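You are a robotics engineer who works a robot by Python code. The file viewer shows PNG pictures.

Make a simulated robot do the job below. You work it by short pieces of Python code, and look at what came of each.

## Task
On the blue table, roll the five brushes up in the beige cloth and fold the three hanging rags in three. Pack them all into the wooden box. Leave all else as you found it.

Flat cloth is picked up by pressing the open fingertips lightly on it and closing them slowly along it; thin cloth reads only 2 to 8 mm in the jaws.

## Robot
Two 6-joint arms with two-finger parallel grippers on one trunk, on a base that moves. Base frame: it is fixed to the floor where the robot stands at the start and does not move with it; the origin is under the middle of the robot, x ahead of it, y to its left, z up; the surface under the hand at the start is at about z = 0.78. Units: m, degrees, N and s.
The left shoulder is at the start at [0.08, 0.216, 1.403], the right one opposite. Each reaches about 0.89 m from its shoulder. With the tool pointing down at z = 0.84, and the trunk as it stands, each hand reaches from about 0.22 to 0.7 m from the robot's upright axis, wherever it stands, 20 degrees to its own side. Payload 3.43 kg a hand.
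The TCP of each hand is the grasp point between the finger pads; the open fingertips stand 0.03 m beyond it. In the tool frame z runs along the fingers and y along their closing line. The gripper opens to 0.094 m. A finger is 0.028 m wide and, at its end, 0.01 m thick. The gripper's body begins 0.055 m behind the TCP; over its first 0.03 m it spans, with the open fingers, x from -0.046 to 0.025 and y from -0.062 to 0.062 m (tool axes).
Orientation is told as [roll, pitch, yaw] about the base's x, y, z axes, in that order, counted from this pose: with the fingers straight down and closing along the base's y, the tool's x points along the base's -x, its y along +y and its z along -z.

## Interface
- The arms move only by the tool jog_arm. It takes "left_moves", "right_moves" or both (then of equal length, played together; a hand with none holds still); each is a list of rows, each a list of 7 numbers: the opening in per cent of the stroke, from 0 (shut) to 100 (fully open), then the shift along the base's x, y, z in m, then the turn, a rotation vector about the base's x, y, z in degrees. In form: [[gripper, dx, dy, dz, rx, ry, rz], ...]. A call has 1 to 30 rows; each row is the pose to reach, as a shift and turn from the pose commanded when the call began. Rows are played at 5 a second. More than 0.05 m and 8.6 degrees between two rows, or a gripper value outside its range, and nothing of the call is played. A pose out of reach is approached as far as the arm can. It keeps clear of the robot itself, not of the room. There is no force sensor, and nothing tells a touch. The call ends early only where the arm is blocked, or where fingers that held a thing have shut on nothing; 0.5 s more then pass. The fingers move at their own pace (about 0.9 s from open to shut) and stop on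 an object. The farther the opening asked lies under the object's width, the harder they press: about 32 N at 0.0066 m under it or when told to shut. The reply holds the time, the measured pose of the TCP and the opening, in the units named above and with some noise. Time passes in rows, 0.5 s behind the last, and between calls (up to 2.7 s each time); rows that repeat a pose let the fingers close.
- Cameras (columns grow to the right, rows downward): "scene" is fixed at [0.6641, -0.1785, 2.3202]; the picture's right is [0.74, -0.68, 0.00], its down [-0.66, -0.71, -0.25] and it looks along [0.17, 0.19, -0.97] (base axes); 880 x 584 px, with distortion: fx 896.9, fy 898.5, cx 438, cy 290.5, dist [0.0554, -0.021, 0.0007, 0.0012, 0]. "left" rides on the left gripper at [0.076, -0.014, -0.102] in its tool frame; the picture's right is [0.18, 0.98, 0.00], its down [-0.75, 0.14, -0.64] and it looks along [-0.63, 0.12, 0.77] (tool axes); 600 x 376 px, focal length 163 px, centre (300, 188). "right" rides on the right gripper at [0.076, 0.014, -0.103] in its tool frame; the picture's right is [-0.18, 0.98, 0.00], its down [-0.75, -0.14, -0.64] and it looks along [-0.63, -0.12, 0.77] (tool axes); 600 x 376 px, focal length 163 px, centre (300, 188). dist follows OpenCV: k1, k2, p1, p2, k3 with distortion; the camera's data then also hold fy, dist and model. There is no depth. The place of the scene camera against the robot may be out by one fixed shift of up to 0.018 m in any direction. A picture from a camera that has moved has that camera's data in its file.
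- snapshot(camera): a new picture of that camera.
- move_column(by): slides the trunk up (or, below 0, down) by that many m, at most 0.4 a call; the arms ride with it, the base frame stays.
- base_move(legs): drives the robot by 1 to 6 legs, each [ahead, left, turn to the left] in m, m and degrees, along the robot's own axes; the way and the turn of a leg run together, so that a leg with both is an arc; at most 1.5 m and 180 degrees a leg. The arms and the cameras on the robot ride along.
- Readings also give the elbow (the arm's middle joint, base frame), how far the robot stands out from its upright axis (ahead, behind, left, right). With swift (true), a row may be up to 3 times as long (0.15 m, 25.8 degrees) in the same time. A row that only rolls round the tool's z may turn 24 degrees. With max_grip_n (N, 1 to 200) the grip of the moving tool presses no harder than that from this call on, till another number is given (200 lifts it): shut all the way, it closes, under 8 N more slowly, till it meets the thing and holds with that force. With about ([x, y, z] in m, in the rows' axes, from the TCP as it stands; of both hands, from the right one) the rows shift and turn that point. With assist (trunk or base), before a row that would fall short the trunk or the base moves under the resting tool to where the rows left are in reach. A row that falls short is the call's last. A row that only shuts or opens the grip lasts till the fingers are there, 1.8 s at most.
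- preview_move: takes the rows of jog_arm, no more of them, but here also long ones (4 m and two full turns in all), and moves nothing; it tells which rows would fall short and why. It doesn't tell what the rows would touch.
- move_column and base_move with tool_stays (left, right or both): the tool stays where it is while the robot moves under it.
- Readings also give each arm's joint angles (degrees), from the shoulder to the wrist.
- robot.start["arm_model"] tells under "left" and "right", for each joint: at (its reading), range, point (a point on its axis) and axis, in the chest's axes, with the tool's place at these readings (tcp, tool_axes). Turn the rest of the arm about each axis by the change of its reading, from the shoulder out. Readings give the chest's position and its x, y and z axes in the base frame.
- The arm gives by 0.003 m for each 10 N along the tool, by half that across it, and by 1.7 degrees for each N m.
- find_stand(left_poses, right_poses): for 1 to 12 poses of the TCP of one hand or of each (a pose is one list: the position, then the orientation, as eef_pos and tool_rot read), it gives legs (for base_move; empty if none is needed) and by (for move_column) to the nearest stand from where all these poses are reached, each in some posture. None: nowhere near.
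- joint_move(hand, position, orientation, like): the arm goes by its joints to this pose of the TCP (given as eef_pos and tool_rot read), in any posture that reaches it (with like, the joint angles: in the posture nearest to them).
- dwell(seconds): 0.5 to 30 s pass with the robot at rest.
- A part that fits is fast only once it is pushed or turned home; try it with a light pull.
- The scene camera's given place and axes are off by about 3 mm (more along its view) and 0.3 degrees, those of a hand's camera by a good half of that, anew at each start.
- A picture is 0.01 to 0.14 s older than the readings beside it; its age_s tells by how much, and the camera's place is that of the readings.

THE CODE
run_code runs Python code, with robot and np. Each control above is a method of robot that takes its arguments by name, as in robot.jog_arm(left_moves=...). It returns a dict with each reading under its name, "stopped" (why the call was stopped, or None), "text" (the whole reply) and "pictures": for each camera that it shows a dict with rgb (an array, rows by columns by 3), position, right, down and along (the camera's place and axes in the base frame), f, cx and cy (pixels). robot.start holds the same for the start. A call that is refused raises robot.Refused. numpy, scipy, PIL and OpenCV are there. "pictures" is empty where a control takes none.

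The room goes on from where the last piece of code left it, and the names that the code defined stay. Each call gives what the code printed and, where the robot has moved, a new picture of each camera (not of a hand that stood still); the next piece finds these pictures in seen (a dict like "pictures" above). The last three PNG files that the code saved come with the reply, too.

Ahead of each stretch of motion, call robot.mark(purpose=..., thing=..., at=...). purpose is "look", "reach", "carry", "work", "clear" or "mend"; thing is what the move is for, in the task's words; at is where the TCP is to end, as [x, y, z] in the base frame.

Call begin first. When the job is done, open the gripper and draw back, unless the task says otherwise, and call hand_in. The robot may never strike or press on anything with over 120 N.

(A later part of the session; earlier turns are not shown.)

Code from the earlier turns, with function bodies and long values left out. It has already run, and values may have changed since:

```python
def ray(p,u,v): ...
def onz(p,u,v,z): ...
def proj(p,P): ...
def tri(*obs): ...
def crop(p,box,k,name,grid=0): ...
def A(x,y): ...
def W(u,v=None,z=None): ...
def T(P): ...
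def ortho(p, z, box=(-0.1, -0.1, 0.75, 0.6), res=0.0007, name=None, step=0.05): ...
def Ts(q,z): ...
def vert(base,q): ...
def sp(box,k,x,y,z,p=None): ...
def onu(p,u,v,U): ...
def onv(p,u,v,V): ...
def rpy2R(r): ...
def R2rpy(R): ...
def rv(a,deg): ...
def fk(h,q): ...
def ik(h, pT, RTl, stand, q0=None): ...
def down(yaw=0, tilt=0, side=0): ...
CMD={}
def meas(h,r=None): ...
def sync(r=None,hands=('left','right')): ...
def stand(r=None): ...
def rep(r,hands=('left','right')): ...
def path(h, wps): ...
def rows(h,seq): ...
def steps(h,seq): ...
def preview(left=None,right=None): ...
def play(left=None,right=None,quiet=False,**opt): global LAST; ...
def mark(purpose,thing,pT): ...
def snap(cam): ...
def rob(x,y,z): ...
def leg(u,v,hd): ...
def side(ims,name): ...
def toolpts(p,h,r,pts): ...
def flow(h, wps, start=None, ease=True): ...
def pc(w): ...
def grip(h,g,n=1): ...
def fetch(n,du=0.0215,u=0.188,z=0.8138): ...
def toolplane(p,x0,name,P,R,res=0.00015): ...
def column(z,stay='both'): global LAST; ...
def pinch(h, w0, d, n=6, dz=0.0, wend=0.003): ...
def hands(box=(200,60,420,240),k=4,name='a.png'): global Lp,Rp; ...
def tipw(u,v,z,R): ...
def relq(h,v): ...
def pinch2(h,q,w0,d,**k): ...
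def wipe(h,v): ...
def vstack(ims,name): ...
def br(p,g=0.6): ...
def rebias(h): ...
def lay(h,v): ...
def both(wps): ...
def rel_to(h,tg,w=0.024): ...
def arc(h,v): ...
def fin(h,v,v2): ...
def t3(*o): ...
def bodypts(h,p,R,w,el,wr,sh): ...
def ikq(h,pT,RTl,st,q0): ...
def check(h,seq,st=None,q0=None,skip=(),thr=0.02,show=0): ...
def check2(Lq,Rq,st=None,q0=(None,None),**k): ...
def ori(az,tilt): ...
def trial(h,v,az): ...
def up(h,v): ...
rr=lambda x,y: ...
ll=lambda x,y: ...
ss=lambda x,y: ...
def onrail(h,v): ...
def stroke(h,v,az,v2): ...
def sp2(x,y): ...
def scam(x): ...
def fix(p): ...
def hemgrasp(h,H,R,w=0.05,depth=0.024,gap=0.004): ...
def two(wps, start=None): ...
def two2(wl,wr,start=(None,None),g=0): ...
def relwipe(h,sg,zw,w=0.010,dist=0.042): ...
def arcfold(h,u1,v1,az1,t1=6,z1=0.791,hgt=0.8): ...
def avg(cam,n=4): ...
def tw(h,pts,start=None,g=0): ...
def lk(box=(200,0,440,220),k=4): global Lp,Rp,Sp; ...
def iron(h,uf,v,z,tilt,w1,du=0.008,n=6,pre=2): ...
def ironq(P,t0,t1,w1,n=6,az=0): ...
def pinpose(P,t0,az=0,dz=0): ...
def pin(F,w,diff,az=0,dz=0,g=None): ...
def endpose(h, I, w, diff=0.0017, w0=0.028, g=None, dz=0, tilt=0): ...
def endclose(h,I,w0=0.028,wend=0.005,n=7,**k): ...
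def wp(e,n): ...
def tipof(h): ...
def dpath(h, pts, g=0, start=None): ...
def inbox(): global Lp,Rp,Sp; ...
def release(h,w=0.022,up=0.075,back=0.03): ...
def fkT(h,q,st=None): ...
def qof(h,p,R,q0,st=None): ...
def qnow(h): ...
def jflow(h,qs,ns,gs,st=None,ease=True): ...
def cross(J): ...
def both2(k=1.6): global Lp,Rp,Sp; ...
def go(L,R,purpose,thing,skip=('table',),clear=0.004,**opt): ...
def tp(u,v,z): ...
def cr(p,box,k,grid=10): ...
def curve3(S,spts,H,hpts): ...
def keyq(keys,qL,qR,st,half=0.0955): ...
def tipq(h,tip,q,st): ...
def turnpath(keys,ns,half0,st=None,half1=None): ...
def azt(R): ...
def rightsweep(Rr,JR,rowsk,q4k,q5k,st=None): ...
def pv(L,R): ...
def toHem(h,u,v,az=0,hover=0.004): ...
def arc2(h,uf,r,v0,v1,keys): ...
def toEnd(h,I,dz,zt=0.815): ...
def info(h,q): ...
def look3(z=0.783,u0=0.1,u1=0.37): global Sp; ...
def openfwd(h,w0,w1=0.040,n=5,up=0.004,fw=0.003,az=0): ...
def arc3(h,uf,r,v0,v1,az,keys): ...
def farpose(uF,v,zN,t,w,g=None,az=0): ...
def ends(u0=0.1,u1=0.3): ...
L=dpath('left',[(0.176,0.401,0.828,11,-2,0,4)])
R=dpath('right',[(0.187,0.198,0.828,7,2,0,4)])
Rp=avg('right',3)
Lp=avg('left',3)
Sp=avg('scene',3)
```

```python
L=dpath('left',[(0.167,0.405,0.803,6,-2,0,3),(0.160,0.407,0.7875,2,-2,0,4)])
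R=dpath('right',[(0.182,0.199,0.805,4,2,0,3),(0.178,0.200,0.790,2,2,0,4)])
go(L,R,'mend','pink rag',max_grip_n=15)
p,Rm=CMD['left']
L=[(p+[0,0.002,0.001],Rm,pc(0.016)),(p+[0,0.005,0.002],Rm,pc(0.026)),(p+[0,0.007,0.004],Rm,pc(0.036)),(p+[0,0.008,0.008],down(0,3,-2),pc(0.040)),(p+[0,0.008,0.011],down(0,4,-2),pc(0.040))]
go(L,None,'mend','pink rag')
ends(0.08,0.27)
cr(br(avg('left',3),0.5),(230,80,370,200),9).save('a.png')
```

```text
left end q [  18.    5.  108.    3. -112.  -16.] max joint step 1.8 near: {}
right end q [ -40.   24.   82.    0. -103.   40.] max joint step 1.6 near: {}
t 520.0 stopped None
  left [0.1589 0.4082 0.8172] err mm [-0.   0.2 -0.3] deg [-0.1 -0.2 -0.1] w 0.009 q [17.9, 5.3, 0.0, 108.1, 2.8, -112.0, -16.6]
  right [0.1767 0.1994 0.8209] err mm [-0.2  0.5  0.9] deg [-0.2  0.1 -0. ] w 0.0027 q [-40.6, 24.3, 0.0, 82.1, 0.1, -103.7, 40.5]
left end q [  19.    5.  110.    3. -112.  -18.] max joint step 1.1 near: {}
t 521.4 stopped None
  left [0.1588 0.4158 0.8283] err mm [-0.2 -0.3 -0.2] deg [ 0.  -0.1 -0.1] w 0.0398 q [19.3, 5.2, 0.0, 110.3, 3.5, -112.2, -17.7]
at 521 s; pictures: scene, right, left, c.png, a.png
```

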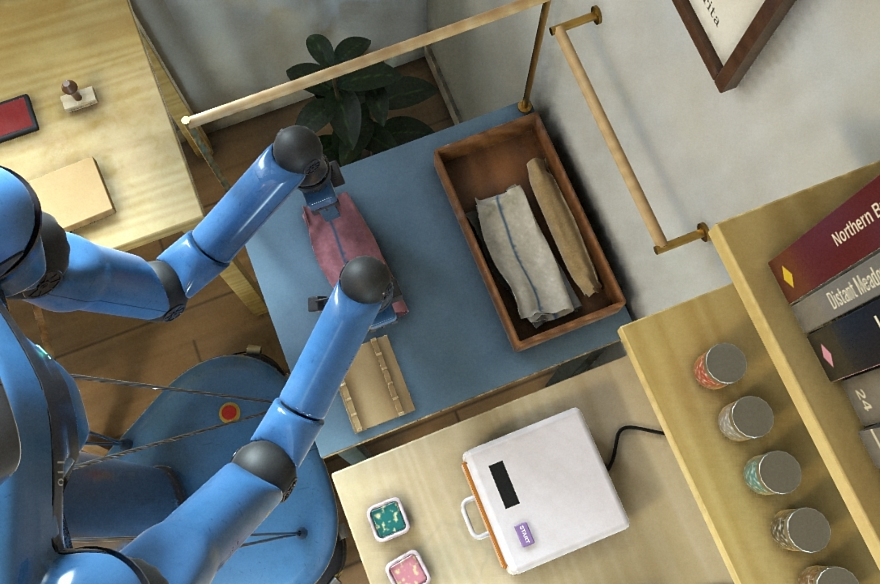

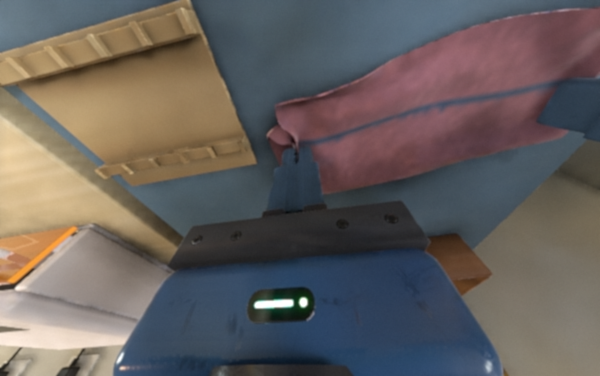

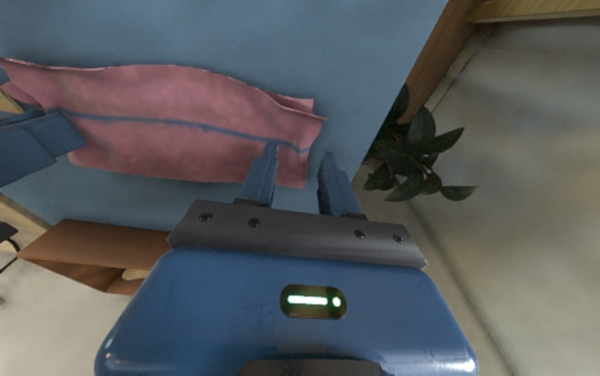

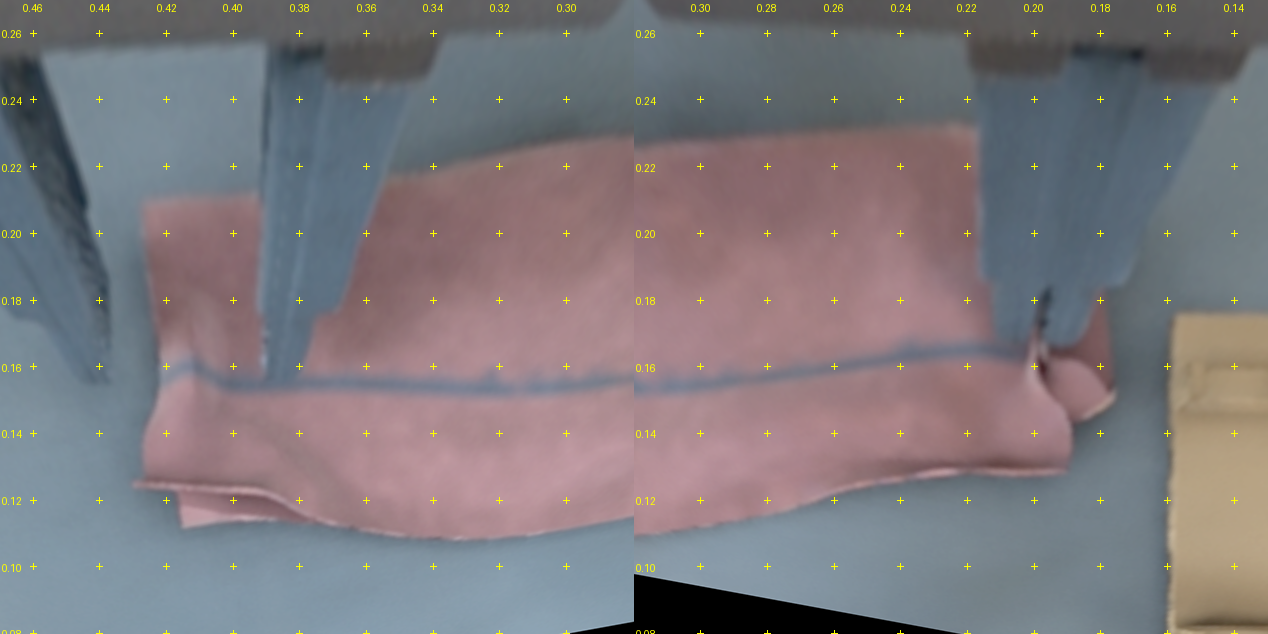

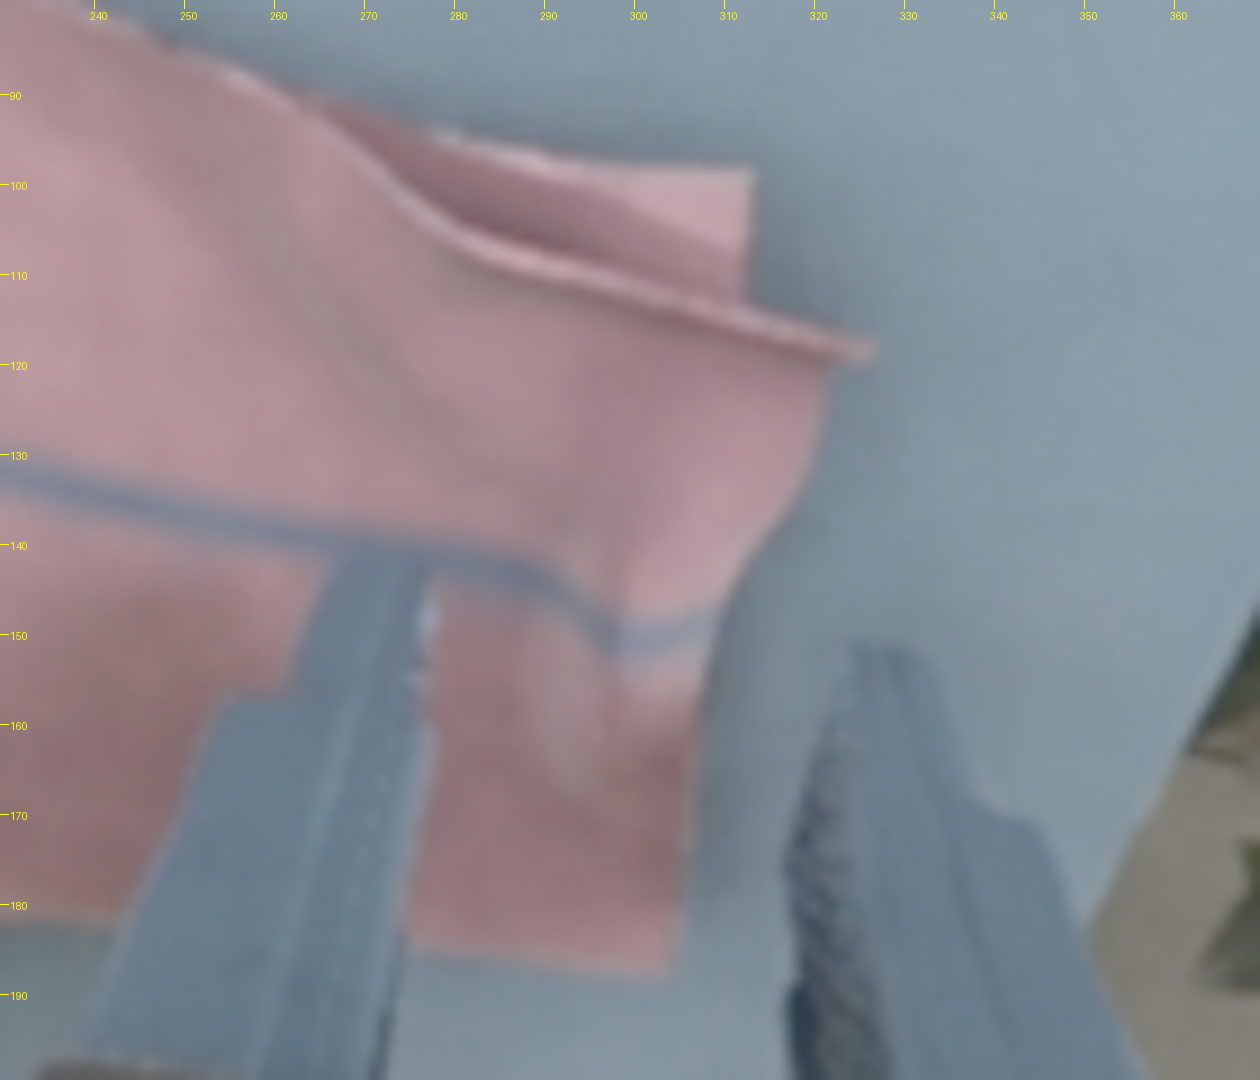

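```python
def endpose2(h,I,w,diff,g=None,dz=0,tilt=0,thmax=5):
    sg=1 if h=='left' else -1
    th=min(thmax,np.degrees(np.arcsin(diff/(w+0.010)))); R=down(0,tilt,-sg*th)
    y=R[:,1]*np.sign(R[1,1])*sg
    return (np.array(I)+y*(w/2+0.005)-0.03*R[:,2]+[0,0,dz],R,pc(w if g is None else g))
IL=np.array([0.160,0.382,0.7808]); w0=0.040; df=0.002
e1=endpose2('left',IL,w0,df,dz=0.007,tilt=2); e0=endpose2('left',IL,w0,df)
L=flow('left',[(e1[0],e1[1],e1[2],2),(e0[0],e0[1],e0[2],3)])
go(L,None,'mend','pink rag',max_grip_n=15)
cr(br(avg('left',3),0.5),(230,80,370,200),9).save('a.png')
```

```text
left end q [  18.    6.  105.    2. -112.  -16.] max joint step 1.4 near: {}
t 522.7 stopped None
  left [0.1595 0.4079 0.8118] err mm [-0.5 -0.3  2. ] deg [-0.1 -0.5 -0. ] w 0.0398 q [17.7, 6.2, 0.0, 106.0, 2.6, -112.4, -16.5]
at 523 s; pictures: scene, left, a.png
```

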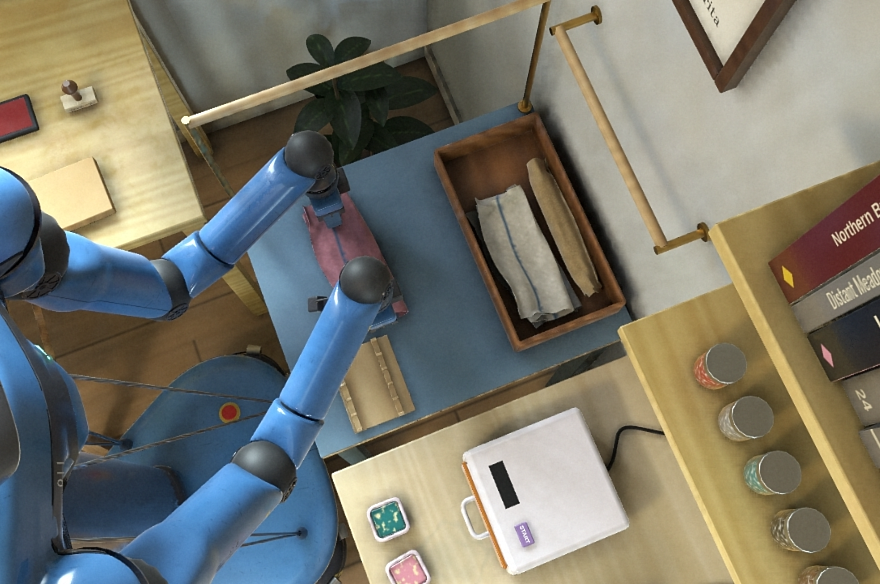

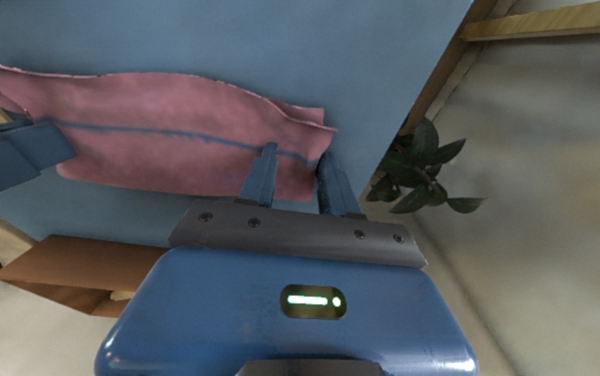

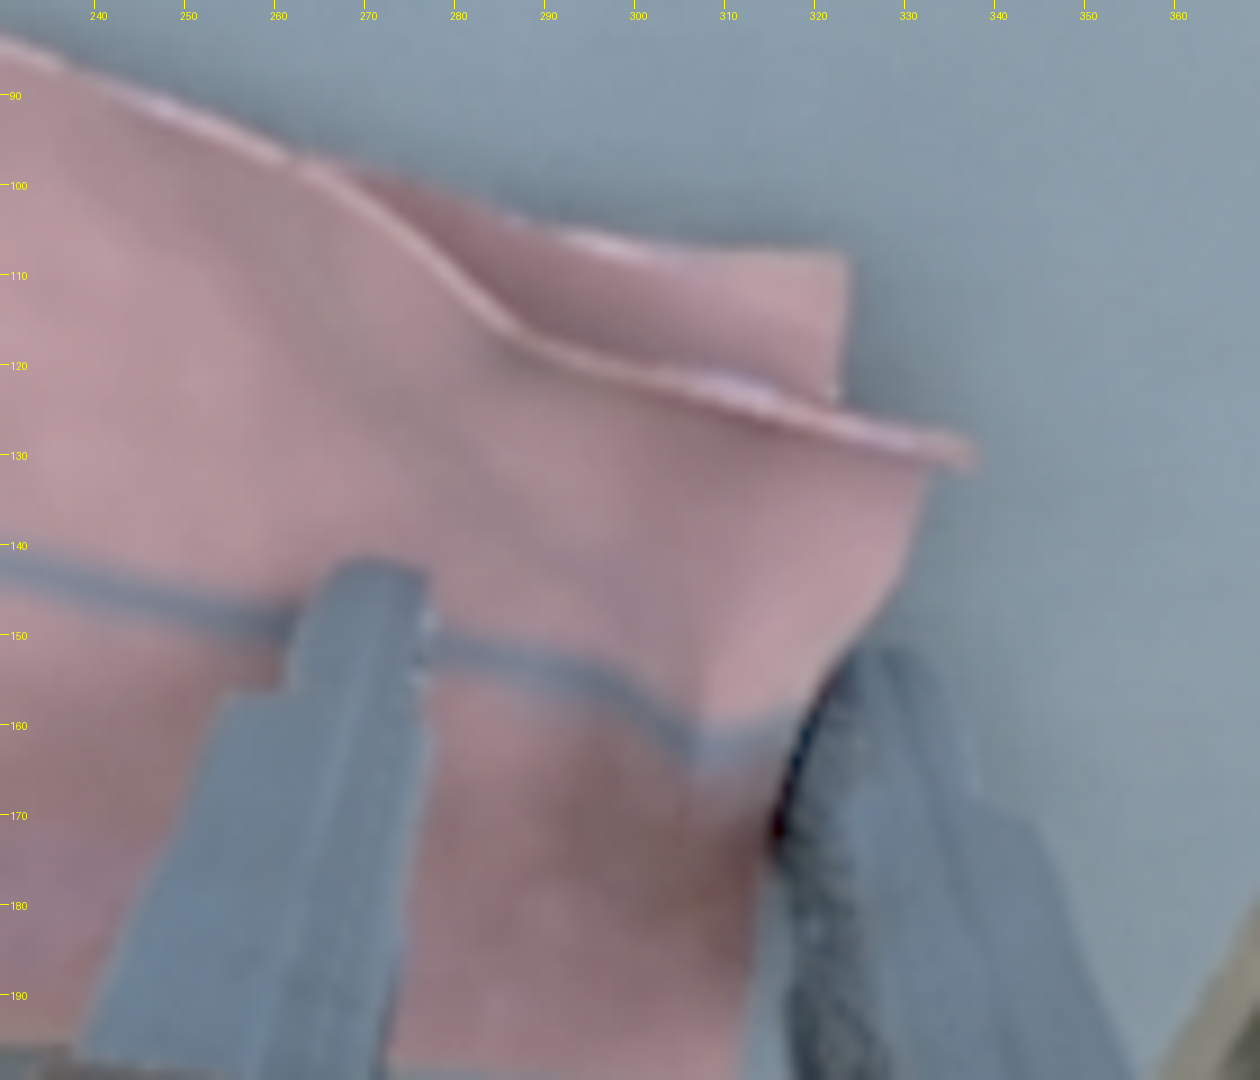

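```python
n=10; L=[]
for i in range(1,n+4):
    w=w0*max(0,1-i/n); wl=max(0.007,w0*min(1,max(0,1-(i-1.2)/n)))
    L.append(endpose2('left',IL,wl,df,g=w))
go(L,None,'mend','pink rag',max_grip_n=15)
ends(0.08,0.27)
cr(br(avg('left',3),0.5),(230,80,370,200),9).save('a.png')
```

```text
left end q [  17.    6.  105.    5. -113.  -15.] max joint step 0.8 near: {}
t 526.2 stopped None
  left [0.1593 0.3934 0.8125] err mm [-0.7  0.4  2.6] deg [-0.  -0.1 -0.2] w 0.0078 q [16.9, 6.1, 0.0, 106.1, 5.2, -113.5, -14.8]
at 526 s; pictures: scene, left, c.png, a.png
```

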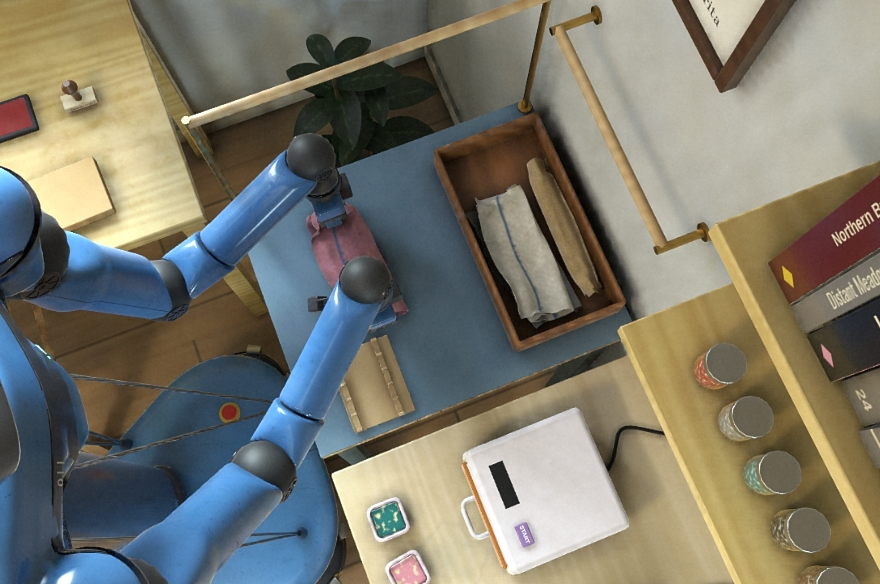

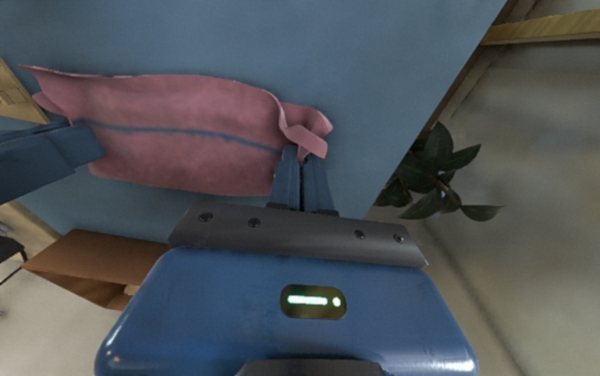

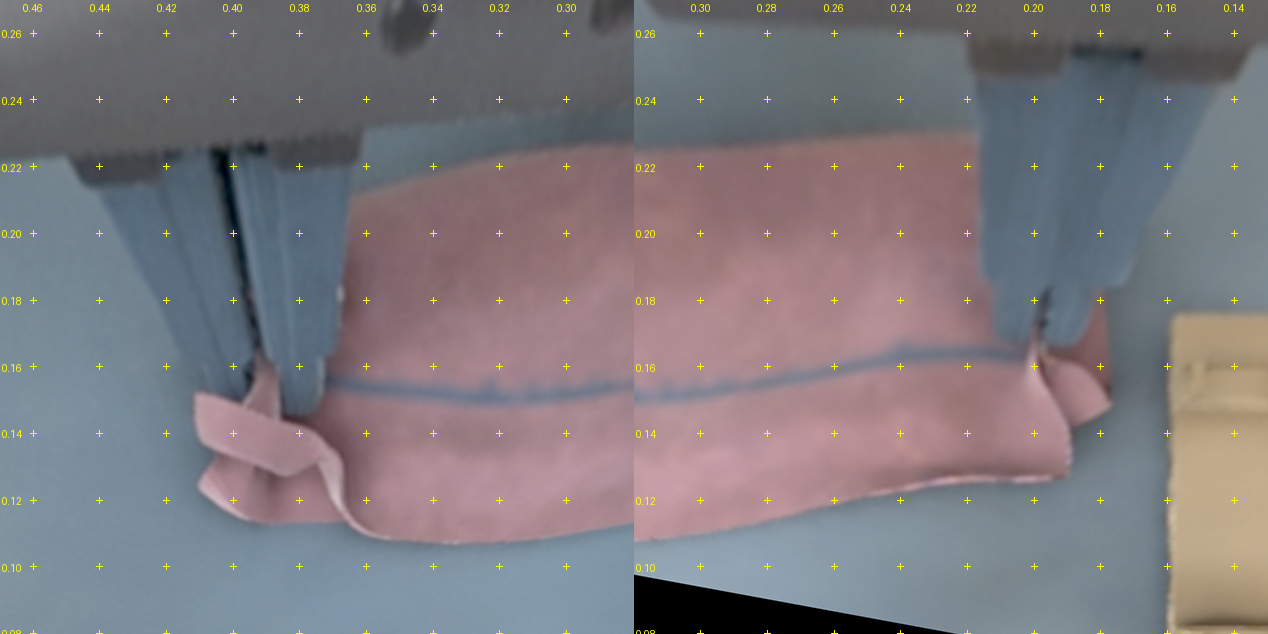

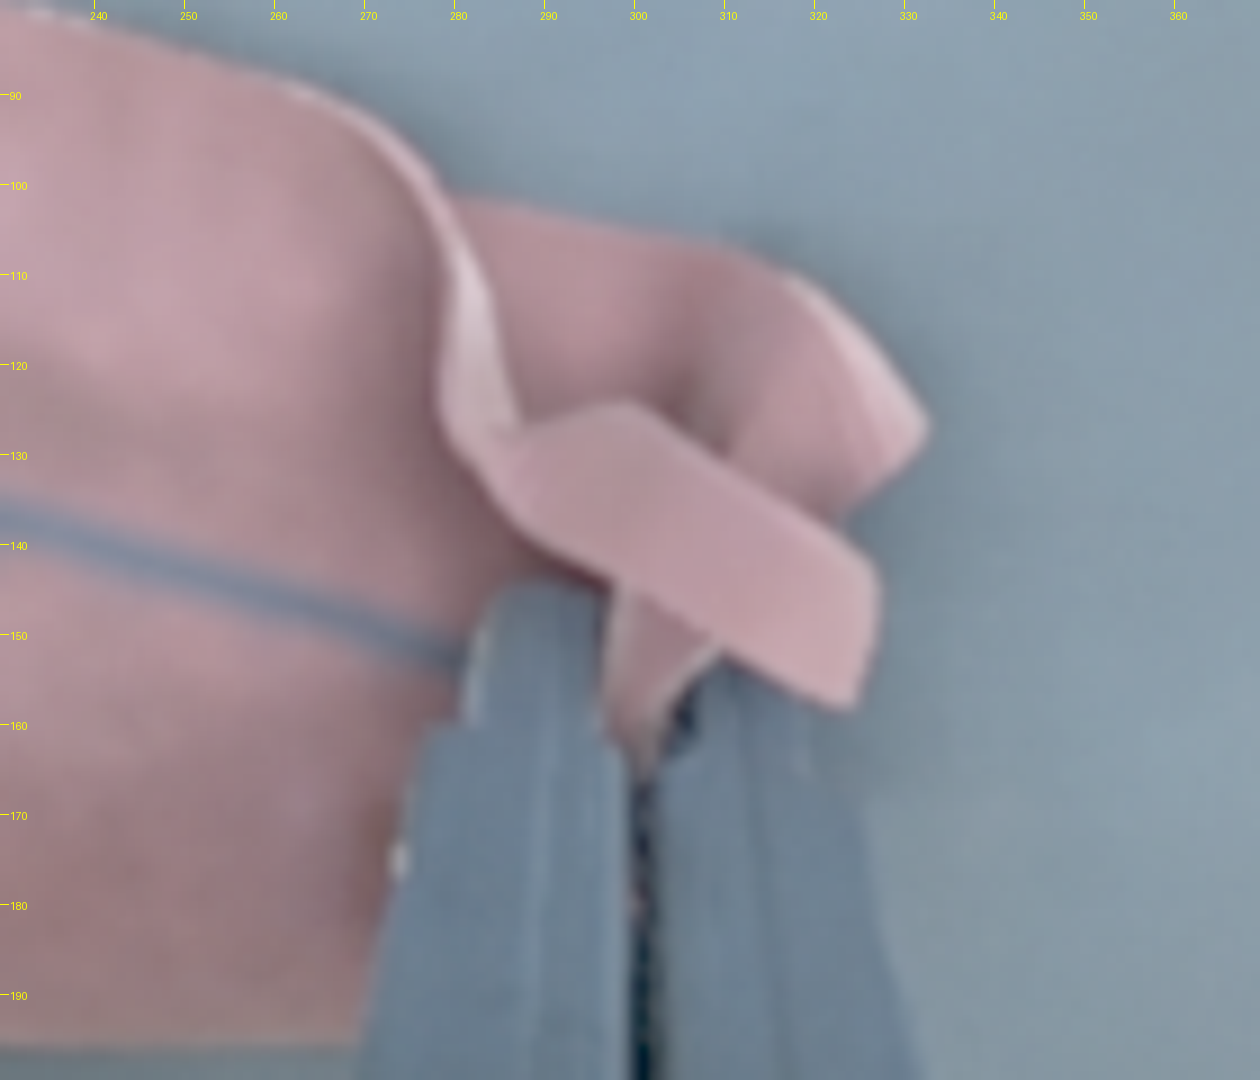

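```python
print(tipof('left'),tipof('right'))
L=dpath('left',[(0.164,0.390,0.796,5,-4,0,3),(0.177,0.387,0.826,11,-3,0,4)])
R=dpath('right',[(0.180,0.199,0.800,3,2,0,3),(0.187,0.195,0.826,7,2,0,4)])
go(L,R,'carry','pink rag',max_grip_n=15)
Rp=avg('right',3); Lp=avg('left',3); Sp=avg('scene',3)
side([cr(br(Lp,0.5),(250,55,370,185),7),cr(br(Rp,0.5),(250,70,370,200),7)],'a.png')
cr(br(Sp),(280,170,420,340),6).save('b.png')
```

```text
[0.16   0.3905 0.7801] [0.178 0.2   0.79 ]
left end q [  16.    4.  116.    6. -110.  -13.] max joint step 1.8 near: {}
right end q [ -41.   24.   89.   -3. -106.   40.] max joint step 1.5 near: {}
t 528.1 stopped None
  left [0.1707 0.3885 0.8555] err mm [-0.5  0.   0.1] deg [-0.1 -0.1 -0.3] w 0.0062 q [16.4, 3.7, 0.0, 116.7, 6.6, -110.4, -13.4]
  right [0.1828 0.1945 0.8565] err mm [-0.5  0.5  0.7] deg [-0.3  0.1 -0.4] w 0.0027 q [-41.1, 23.7, 0.0, 89.3, -3.4, -106.7, 40.2]
at 528 s; pictures: scene, right, left, a.png, b.png
```

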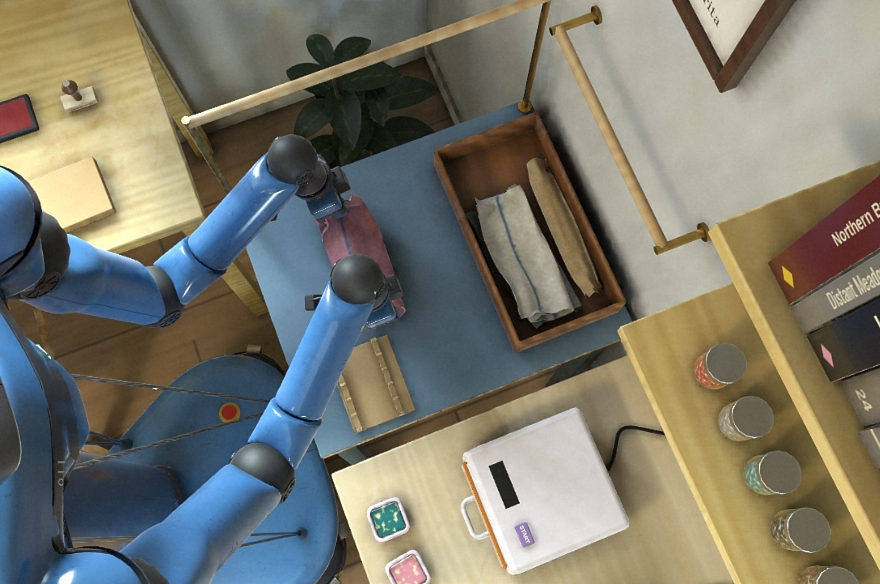

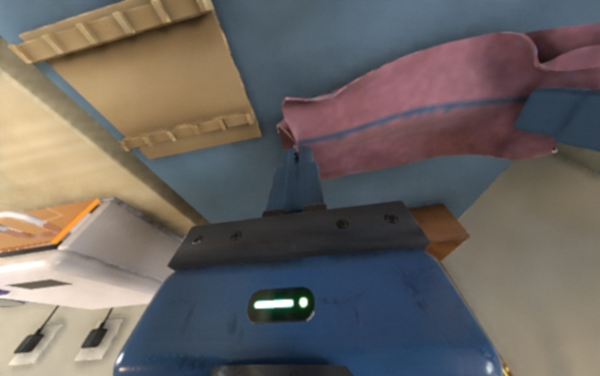

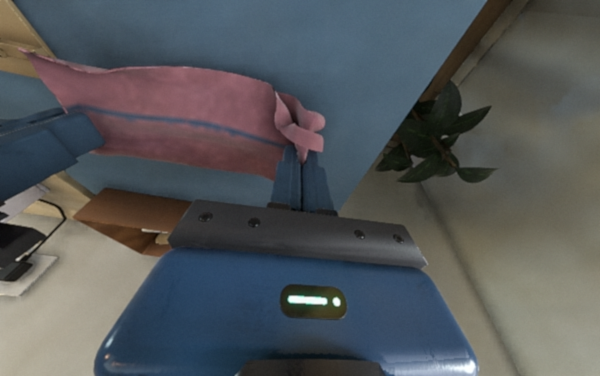

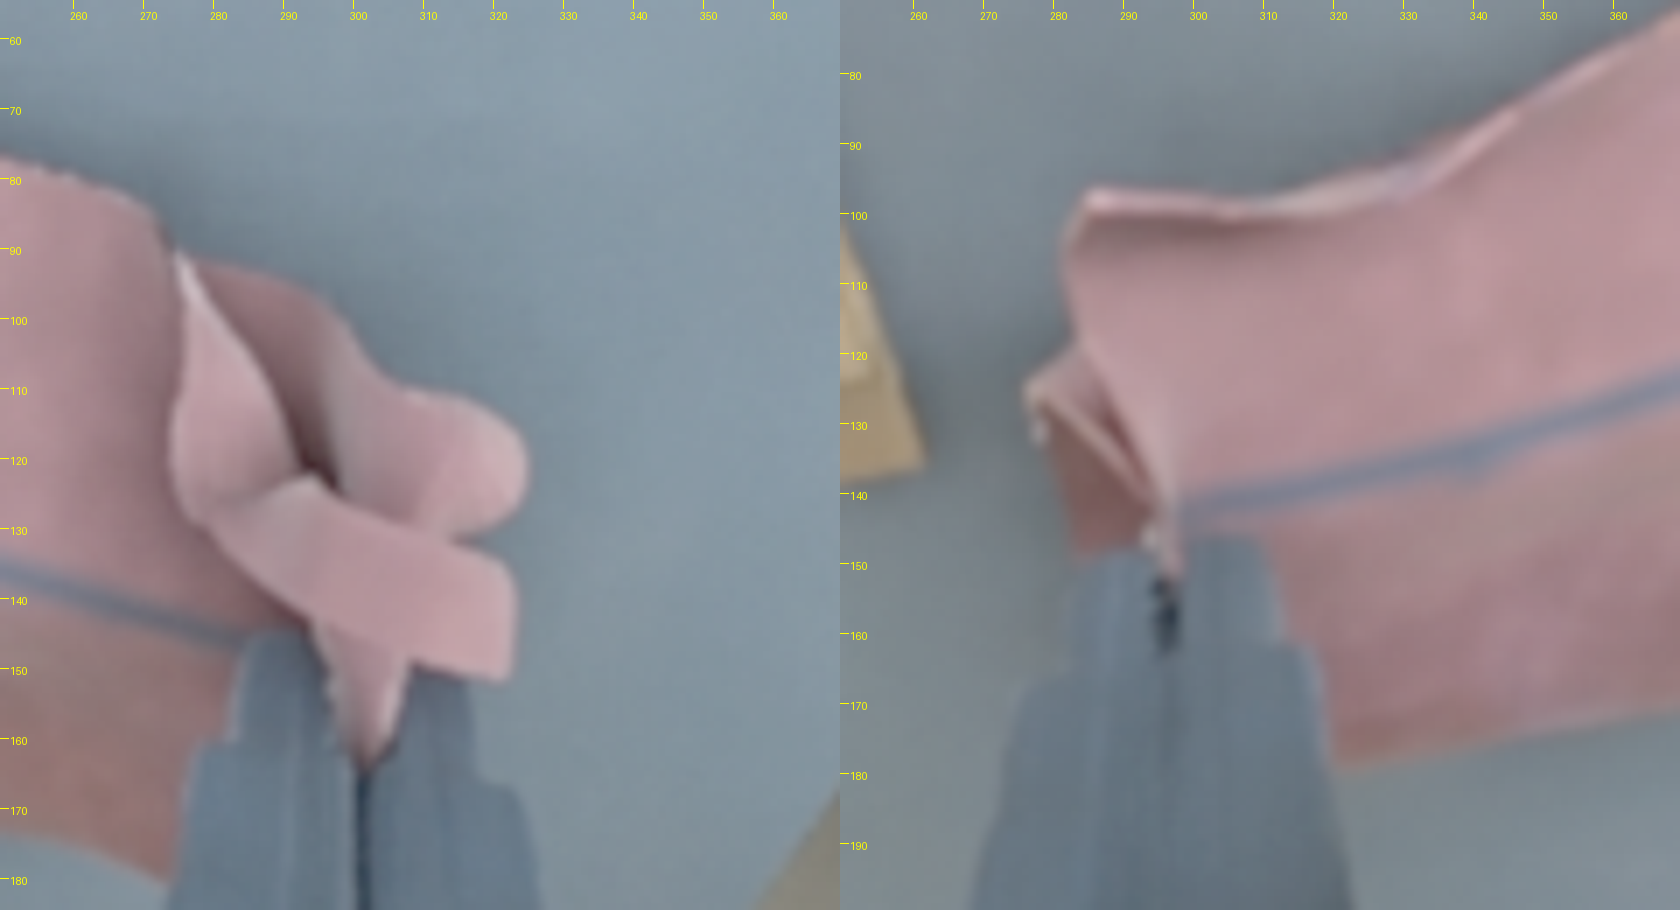

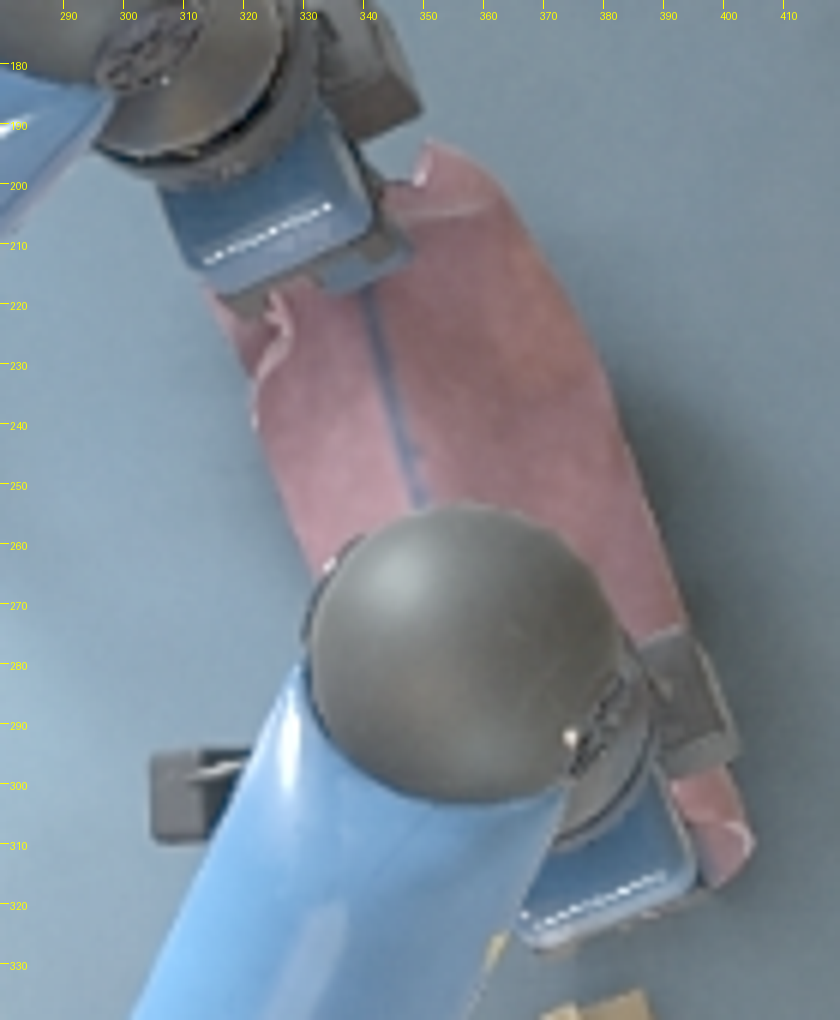

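```python
L=dpath('left',[(0.210,0.372,0.868,15,-2,0,3),(0.29,0.328,0.898,15,-2,0,4),(0.39,0.300,0.901,15,-2,0,5),(0.445,0.297,0.876,14,-2,0,4),(0.447,0.297,0.854,14,-2,0,2)])
R=dpath('right',[(0.214,0.180,0.868,13,2,0,3),(0.292,0.136,0.898,19,2,0,4),(0.392,0.108,0.901,26,2,0,5),(0.447,0.105,0.876,26,2,0,4),(0.449,0.105,0.854,24,2,0,2)])
go(L,R,'carry','pink rag',max_grip_n=15)
inbox()
```

```text
left end q [  1.  44.  57.   2. -88.   0.] max joint step 6.4 near: {}
right end q [-22.  46.  51.  -7. -75.  23.] max joint step 5.8 near: {}
t 532.3 stopped None
  left [0.4396 0.298  0.8829] err mm [-0.2  0.  -0.2] deg [-0.1 -0.3 -0.4] w 0.0062 q [0.6, 44.0, 0.0, 58.0, 2.2, -87.7, -0.3]
  right [0.4363 0.1043 0.8816] err mm [-0.5  0.3  0.2] deg [-0.3 -0.1 -0.1] w 0.0027 q [-22.4, 46.1, 0.0, 51.7, -7.7, -74.8, 23.2]
at 533 s; pictures: scene, right, left, b.png, c.png
```

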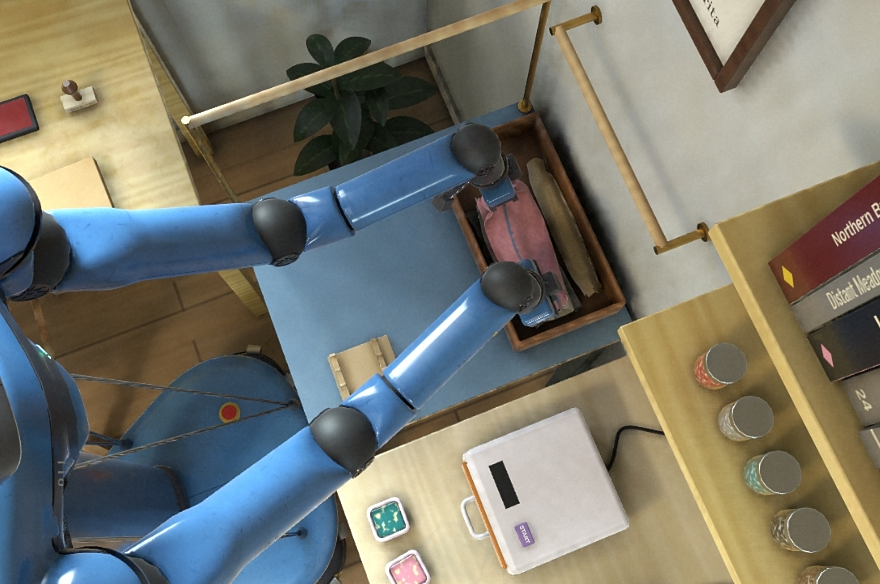

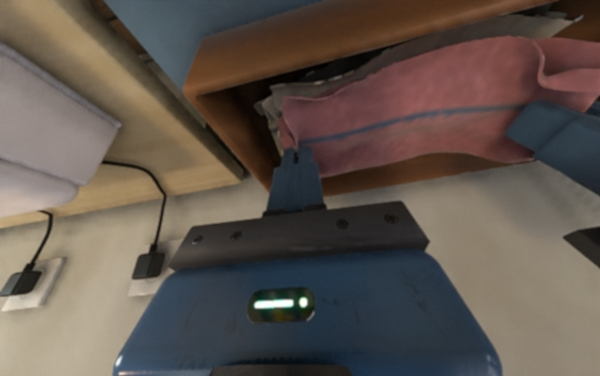

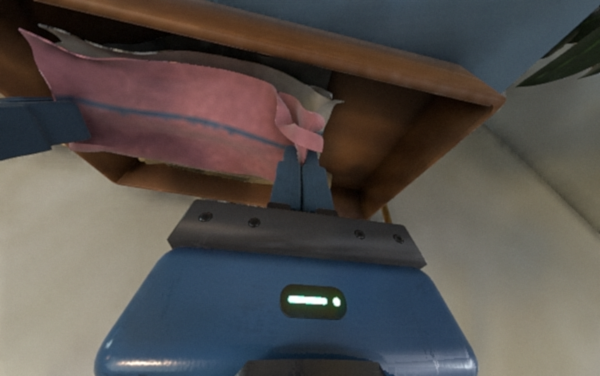

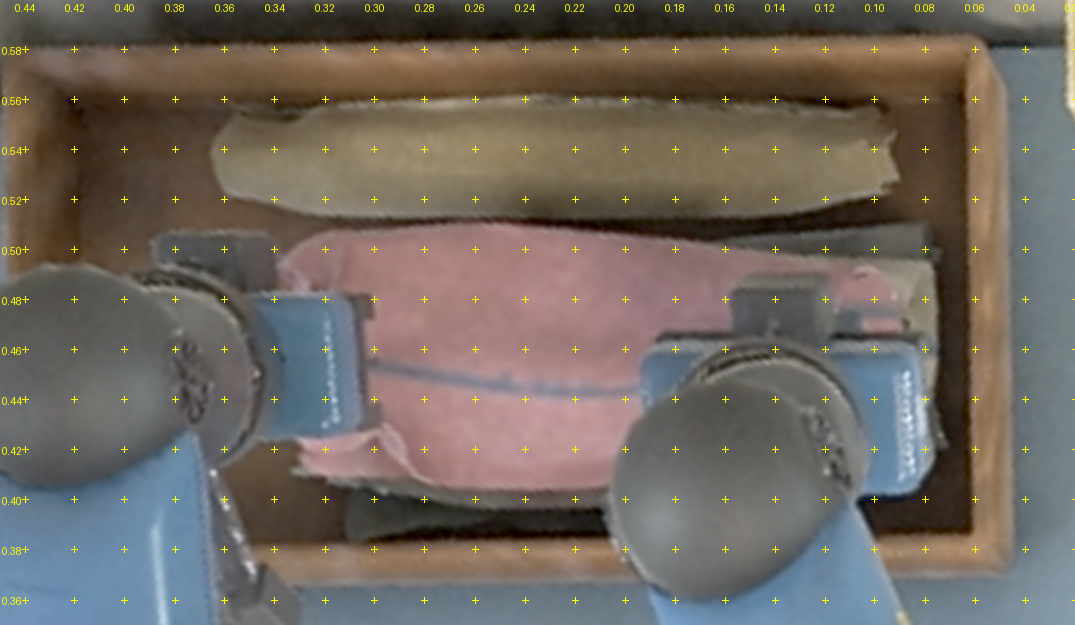

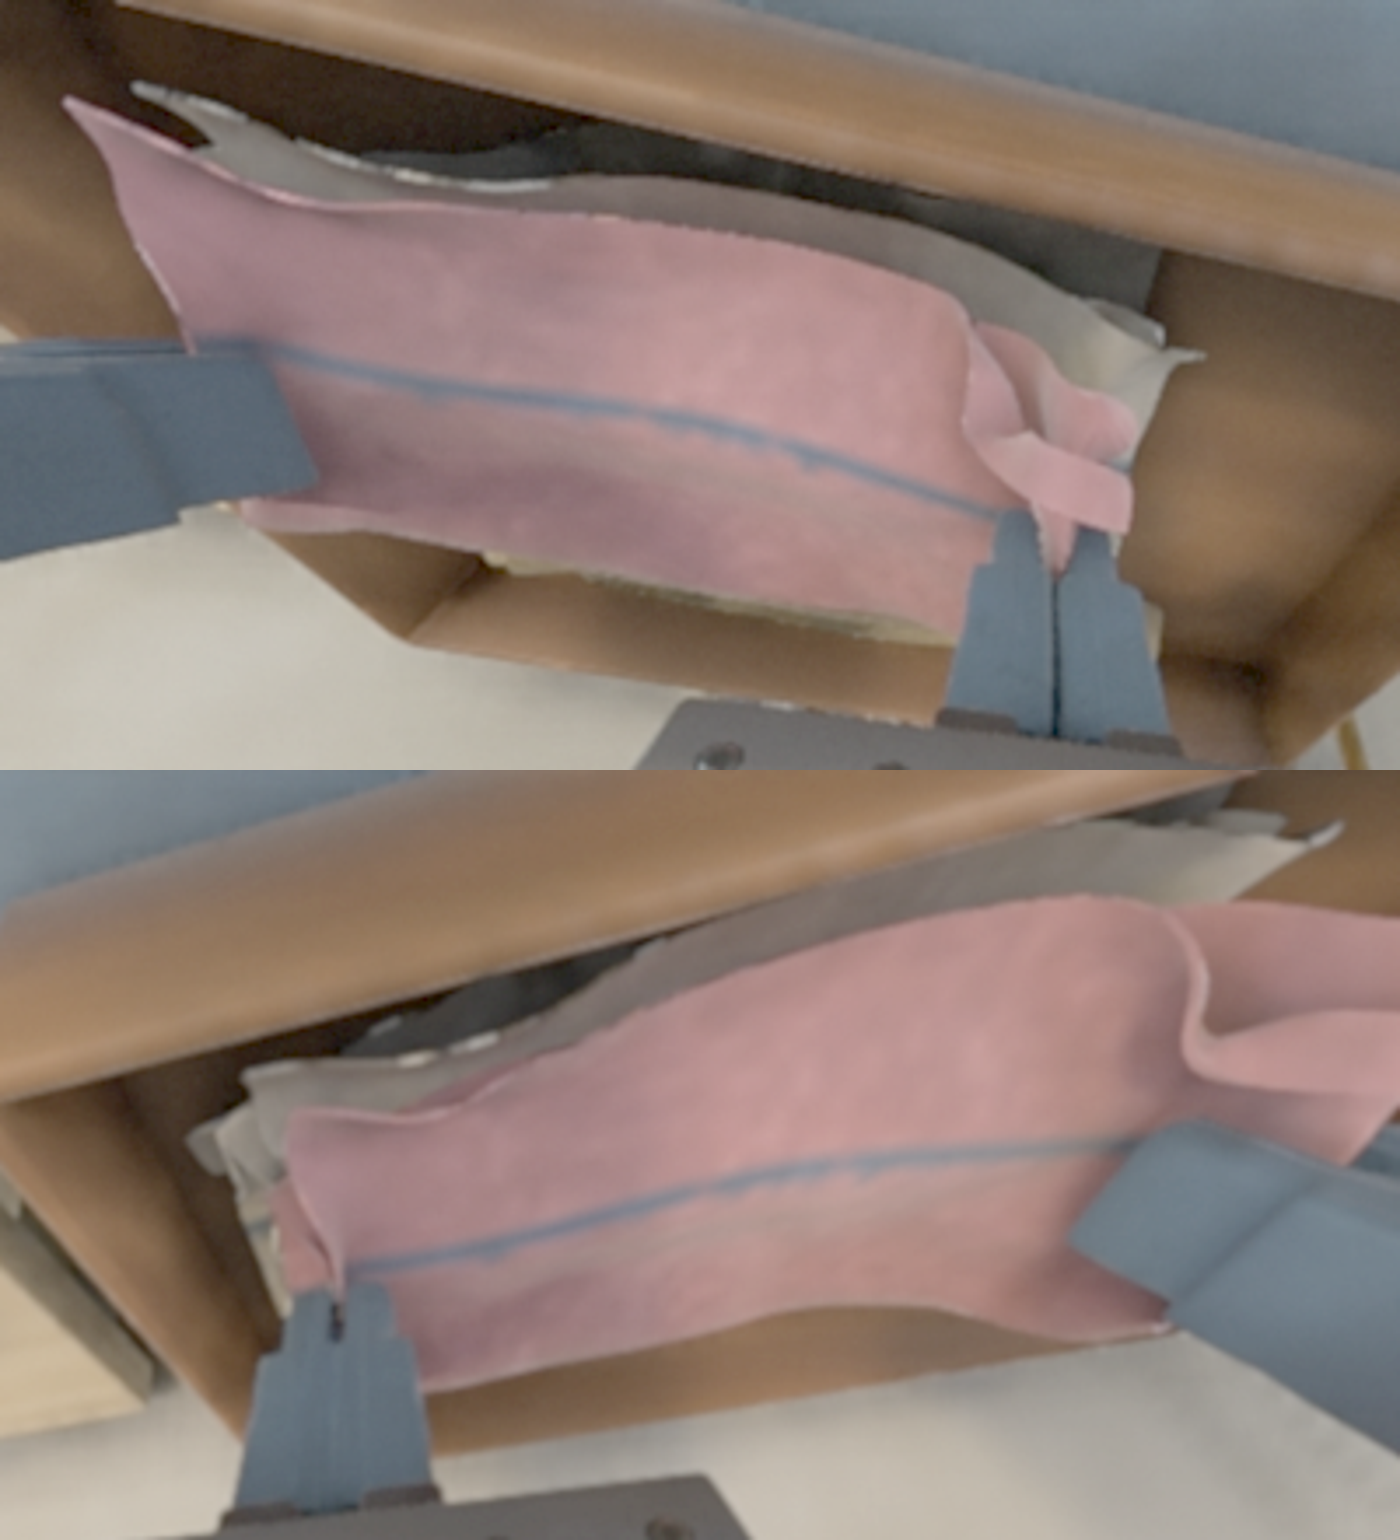

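```python
L=dpath('left',[(0.447,0.2945,0.828,14,-2,0,3),(0.447,0.294,0.807,13,-2,0,4)])
R=dpath('right',[(0.450,0.102,0.829,23,2,0,3),(0.450,0.101,0.810,22,2,0,4)])
go(L,R,'carry','pink rag',skip=('table','grey'),max_grip_n=15)
inbox()
```

```text
left end q [  0.  45.  48.   2. -80.   0.] max joint step 1.7 near: {}
right end q [-22.  49.  39.  -7. -67.  23.] max joint step 2.3 near: {}
t 534.4 stopped None
  left [0.4409 0.2951 0.8362] err mm [ 0.7  0.1 -0. ] deg [-0.2 -0.  -0.3] w 0.0062 q [0.4, 45.2, 0.0, 47.5, 2.3, -79.6, -0.4]
  right [0.4391 0.0997 0.8391] err mm [ 0.3 -0.3  1.3] deg [ 0.   0.1 -0.2] w 0.0027 q [-21.5, 48.9, 0.0, 39.2, -6.7, -67.0, 23.4]
at 534 s; pictures: scene, right, left, b.png, c.png
```

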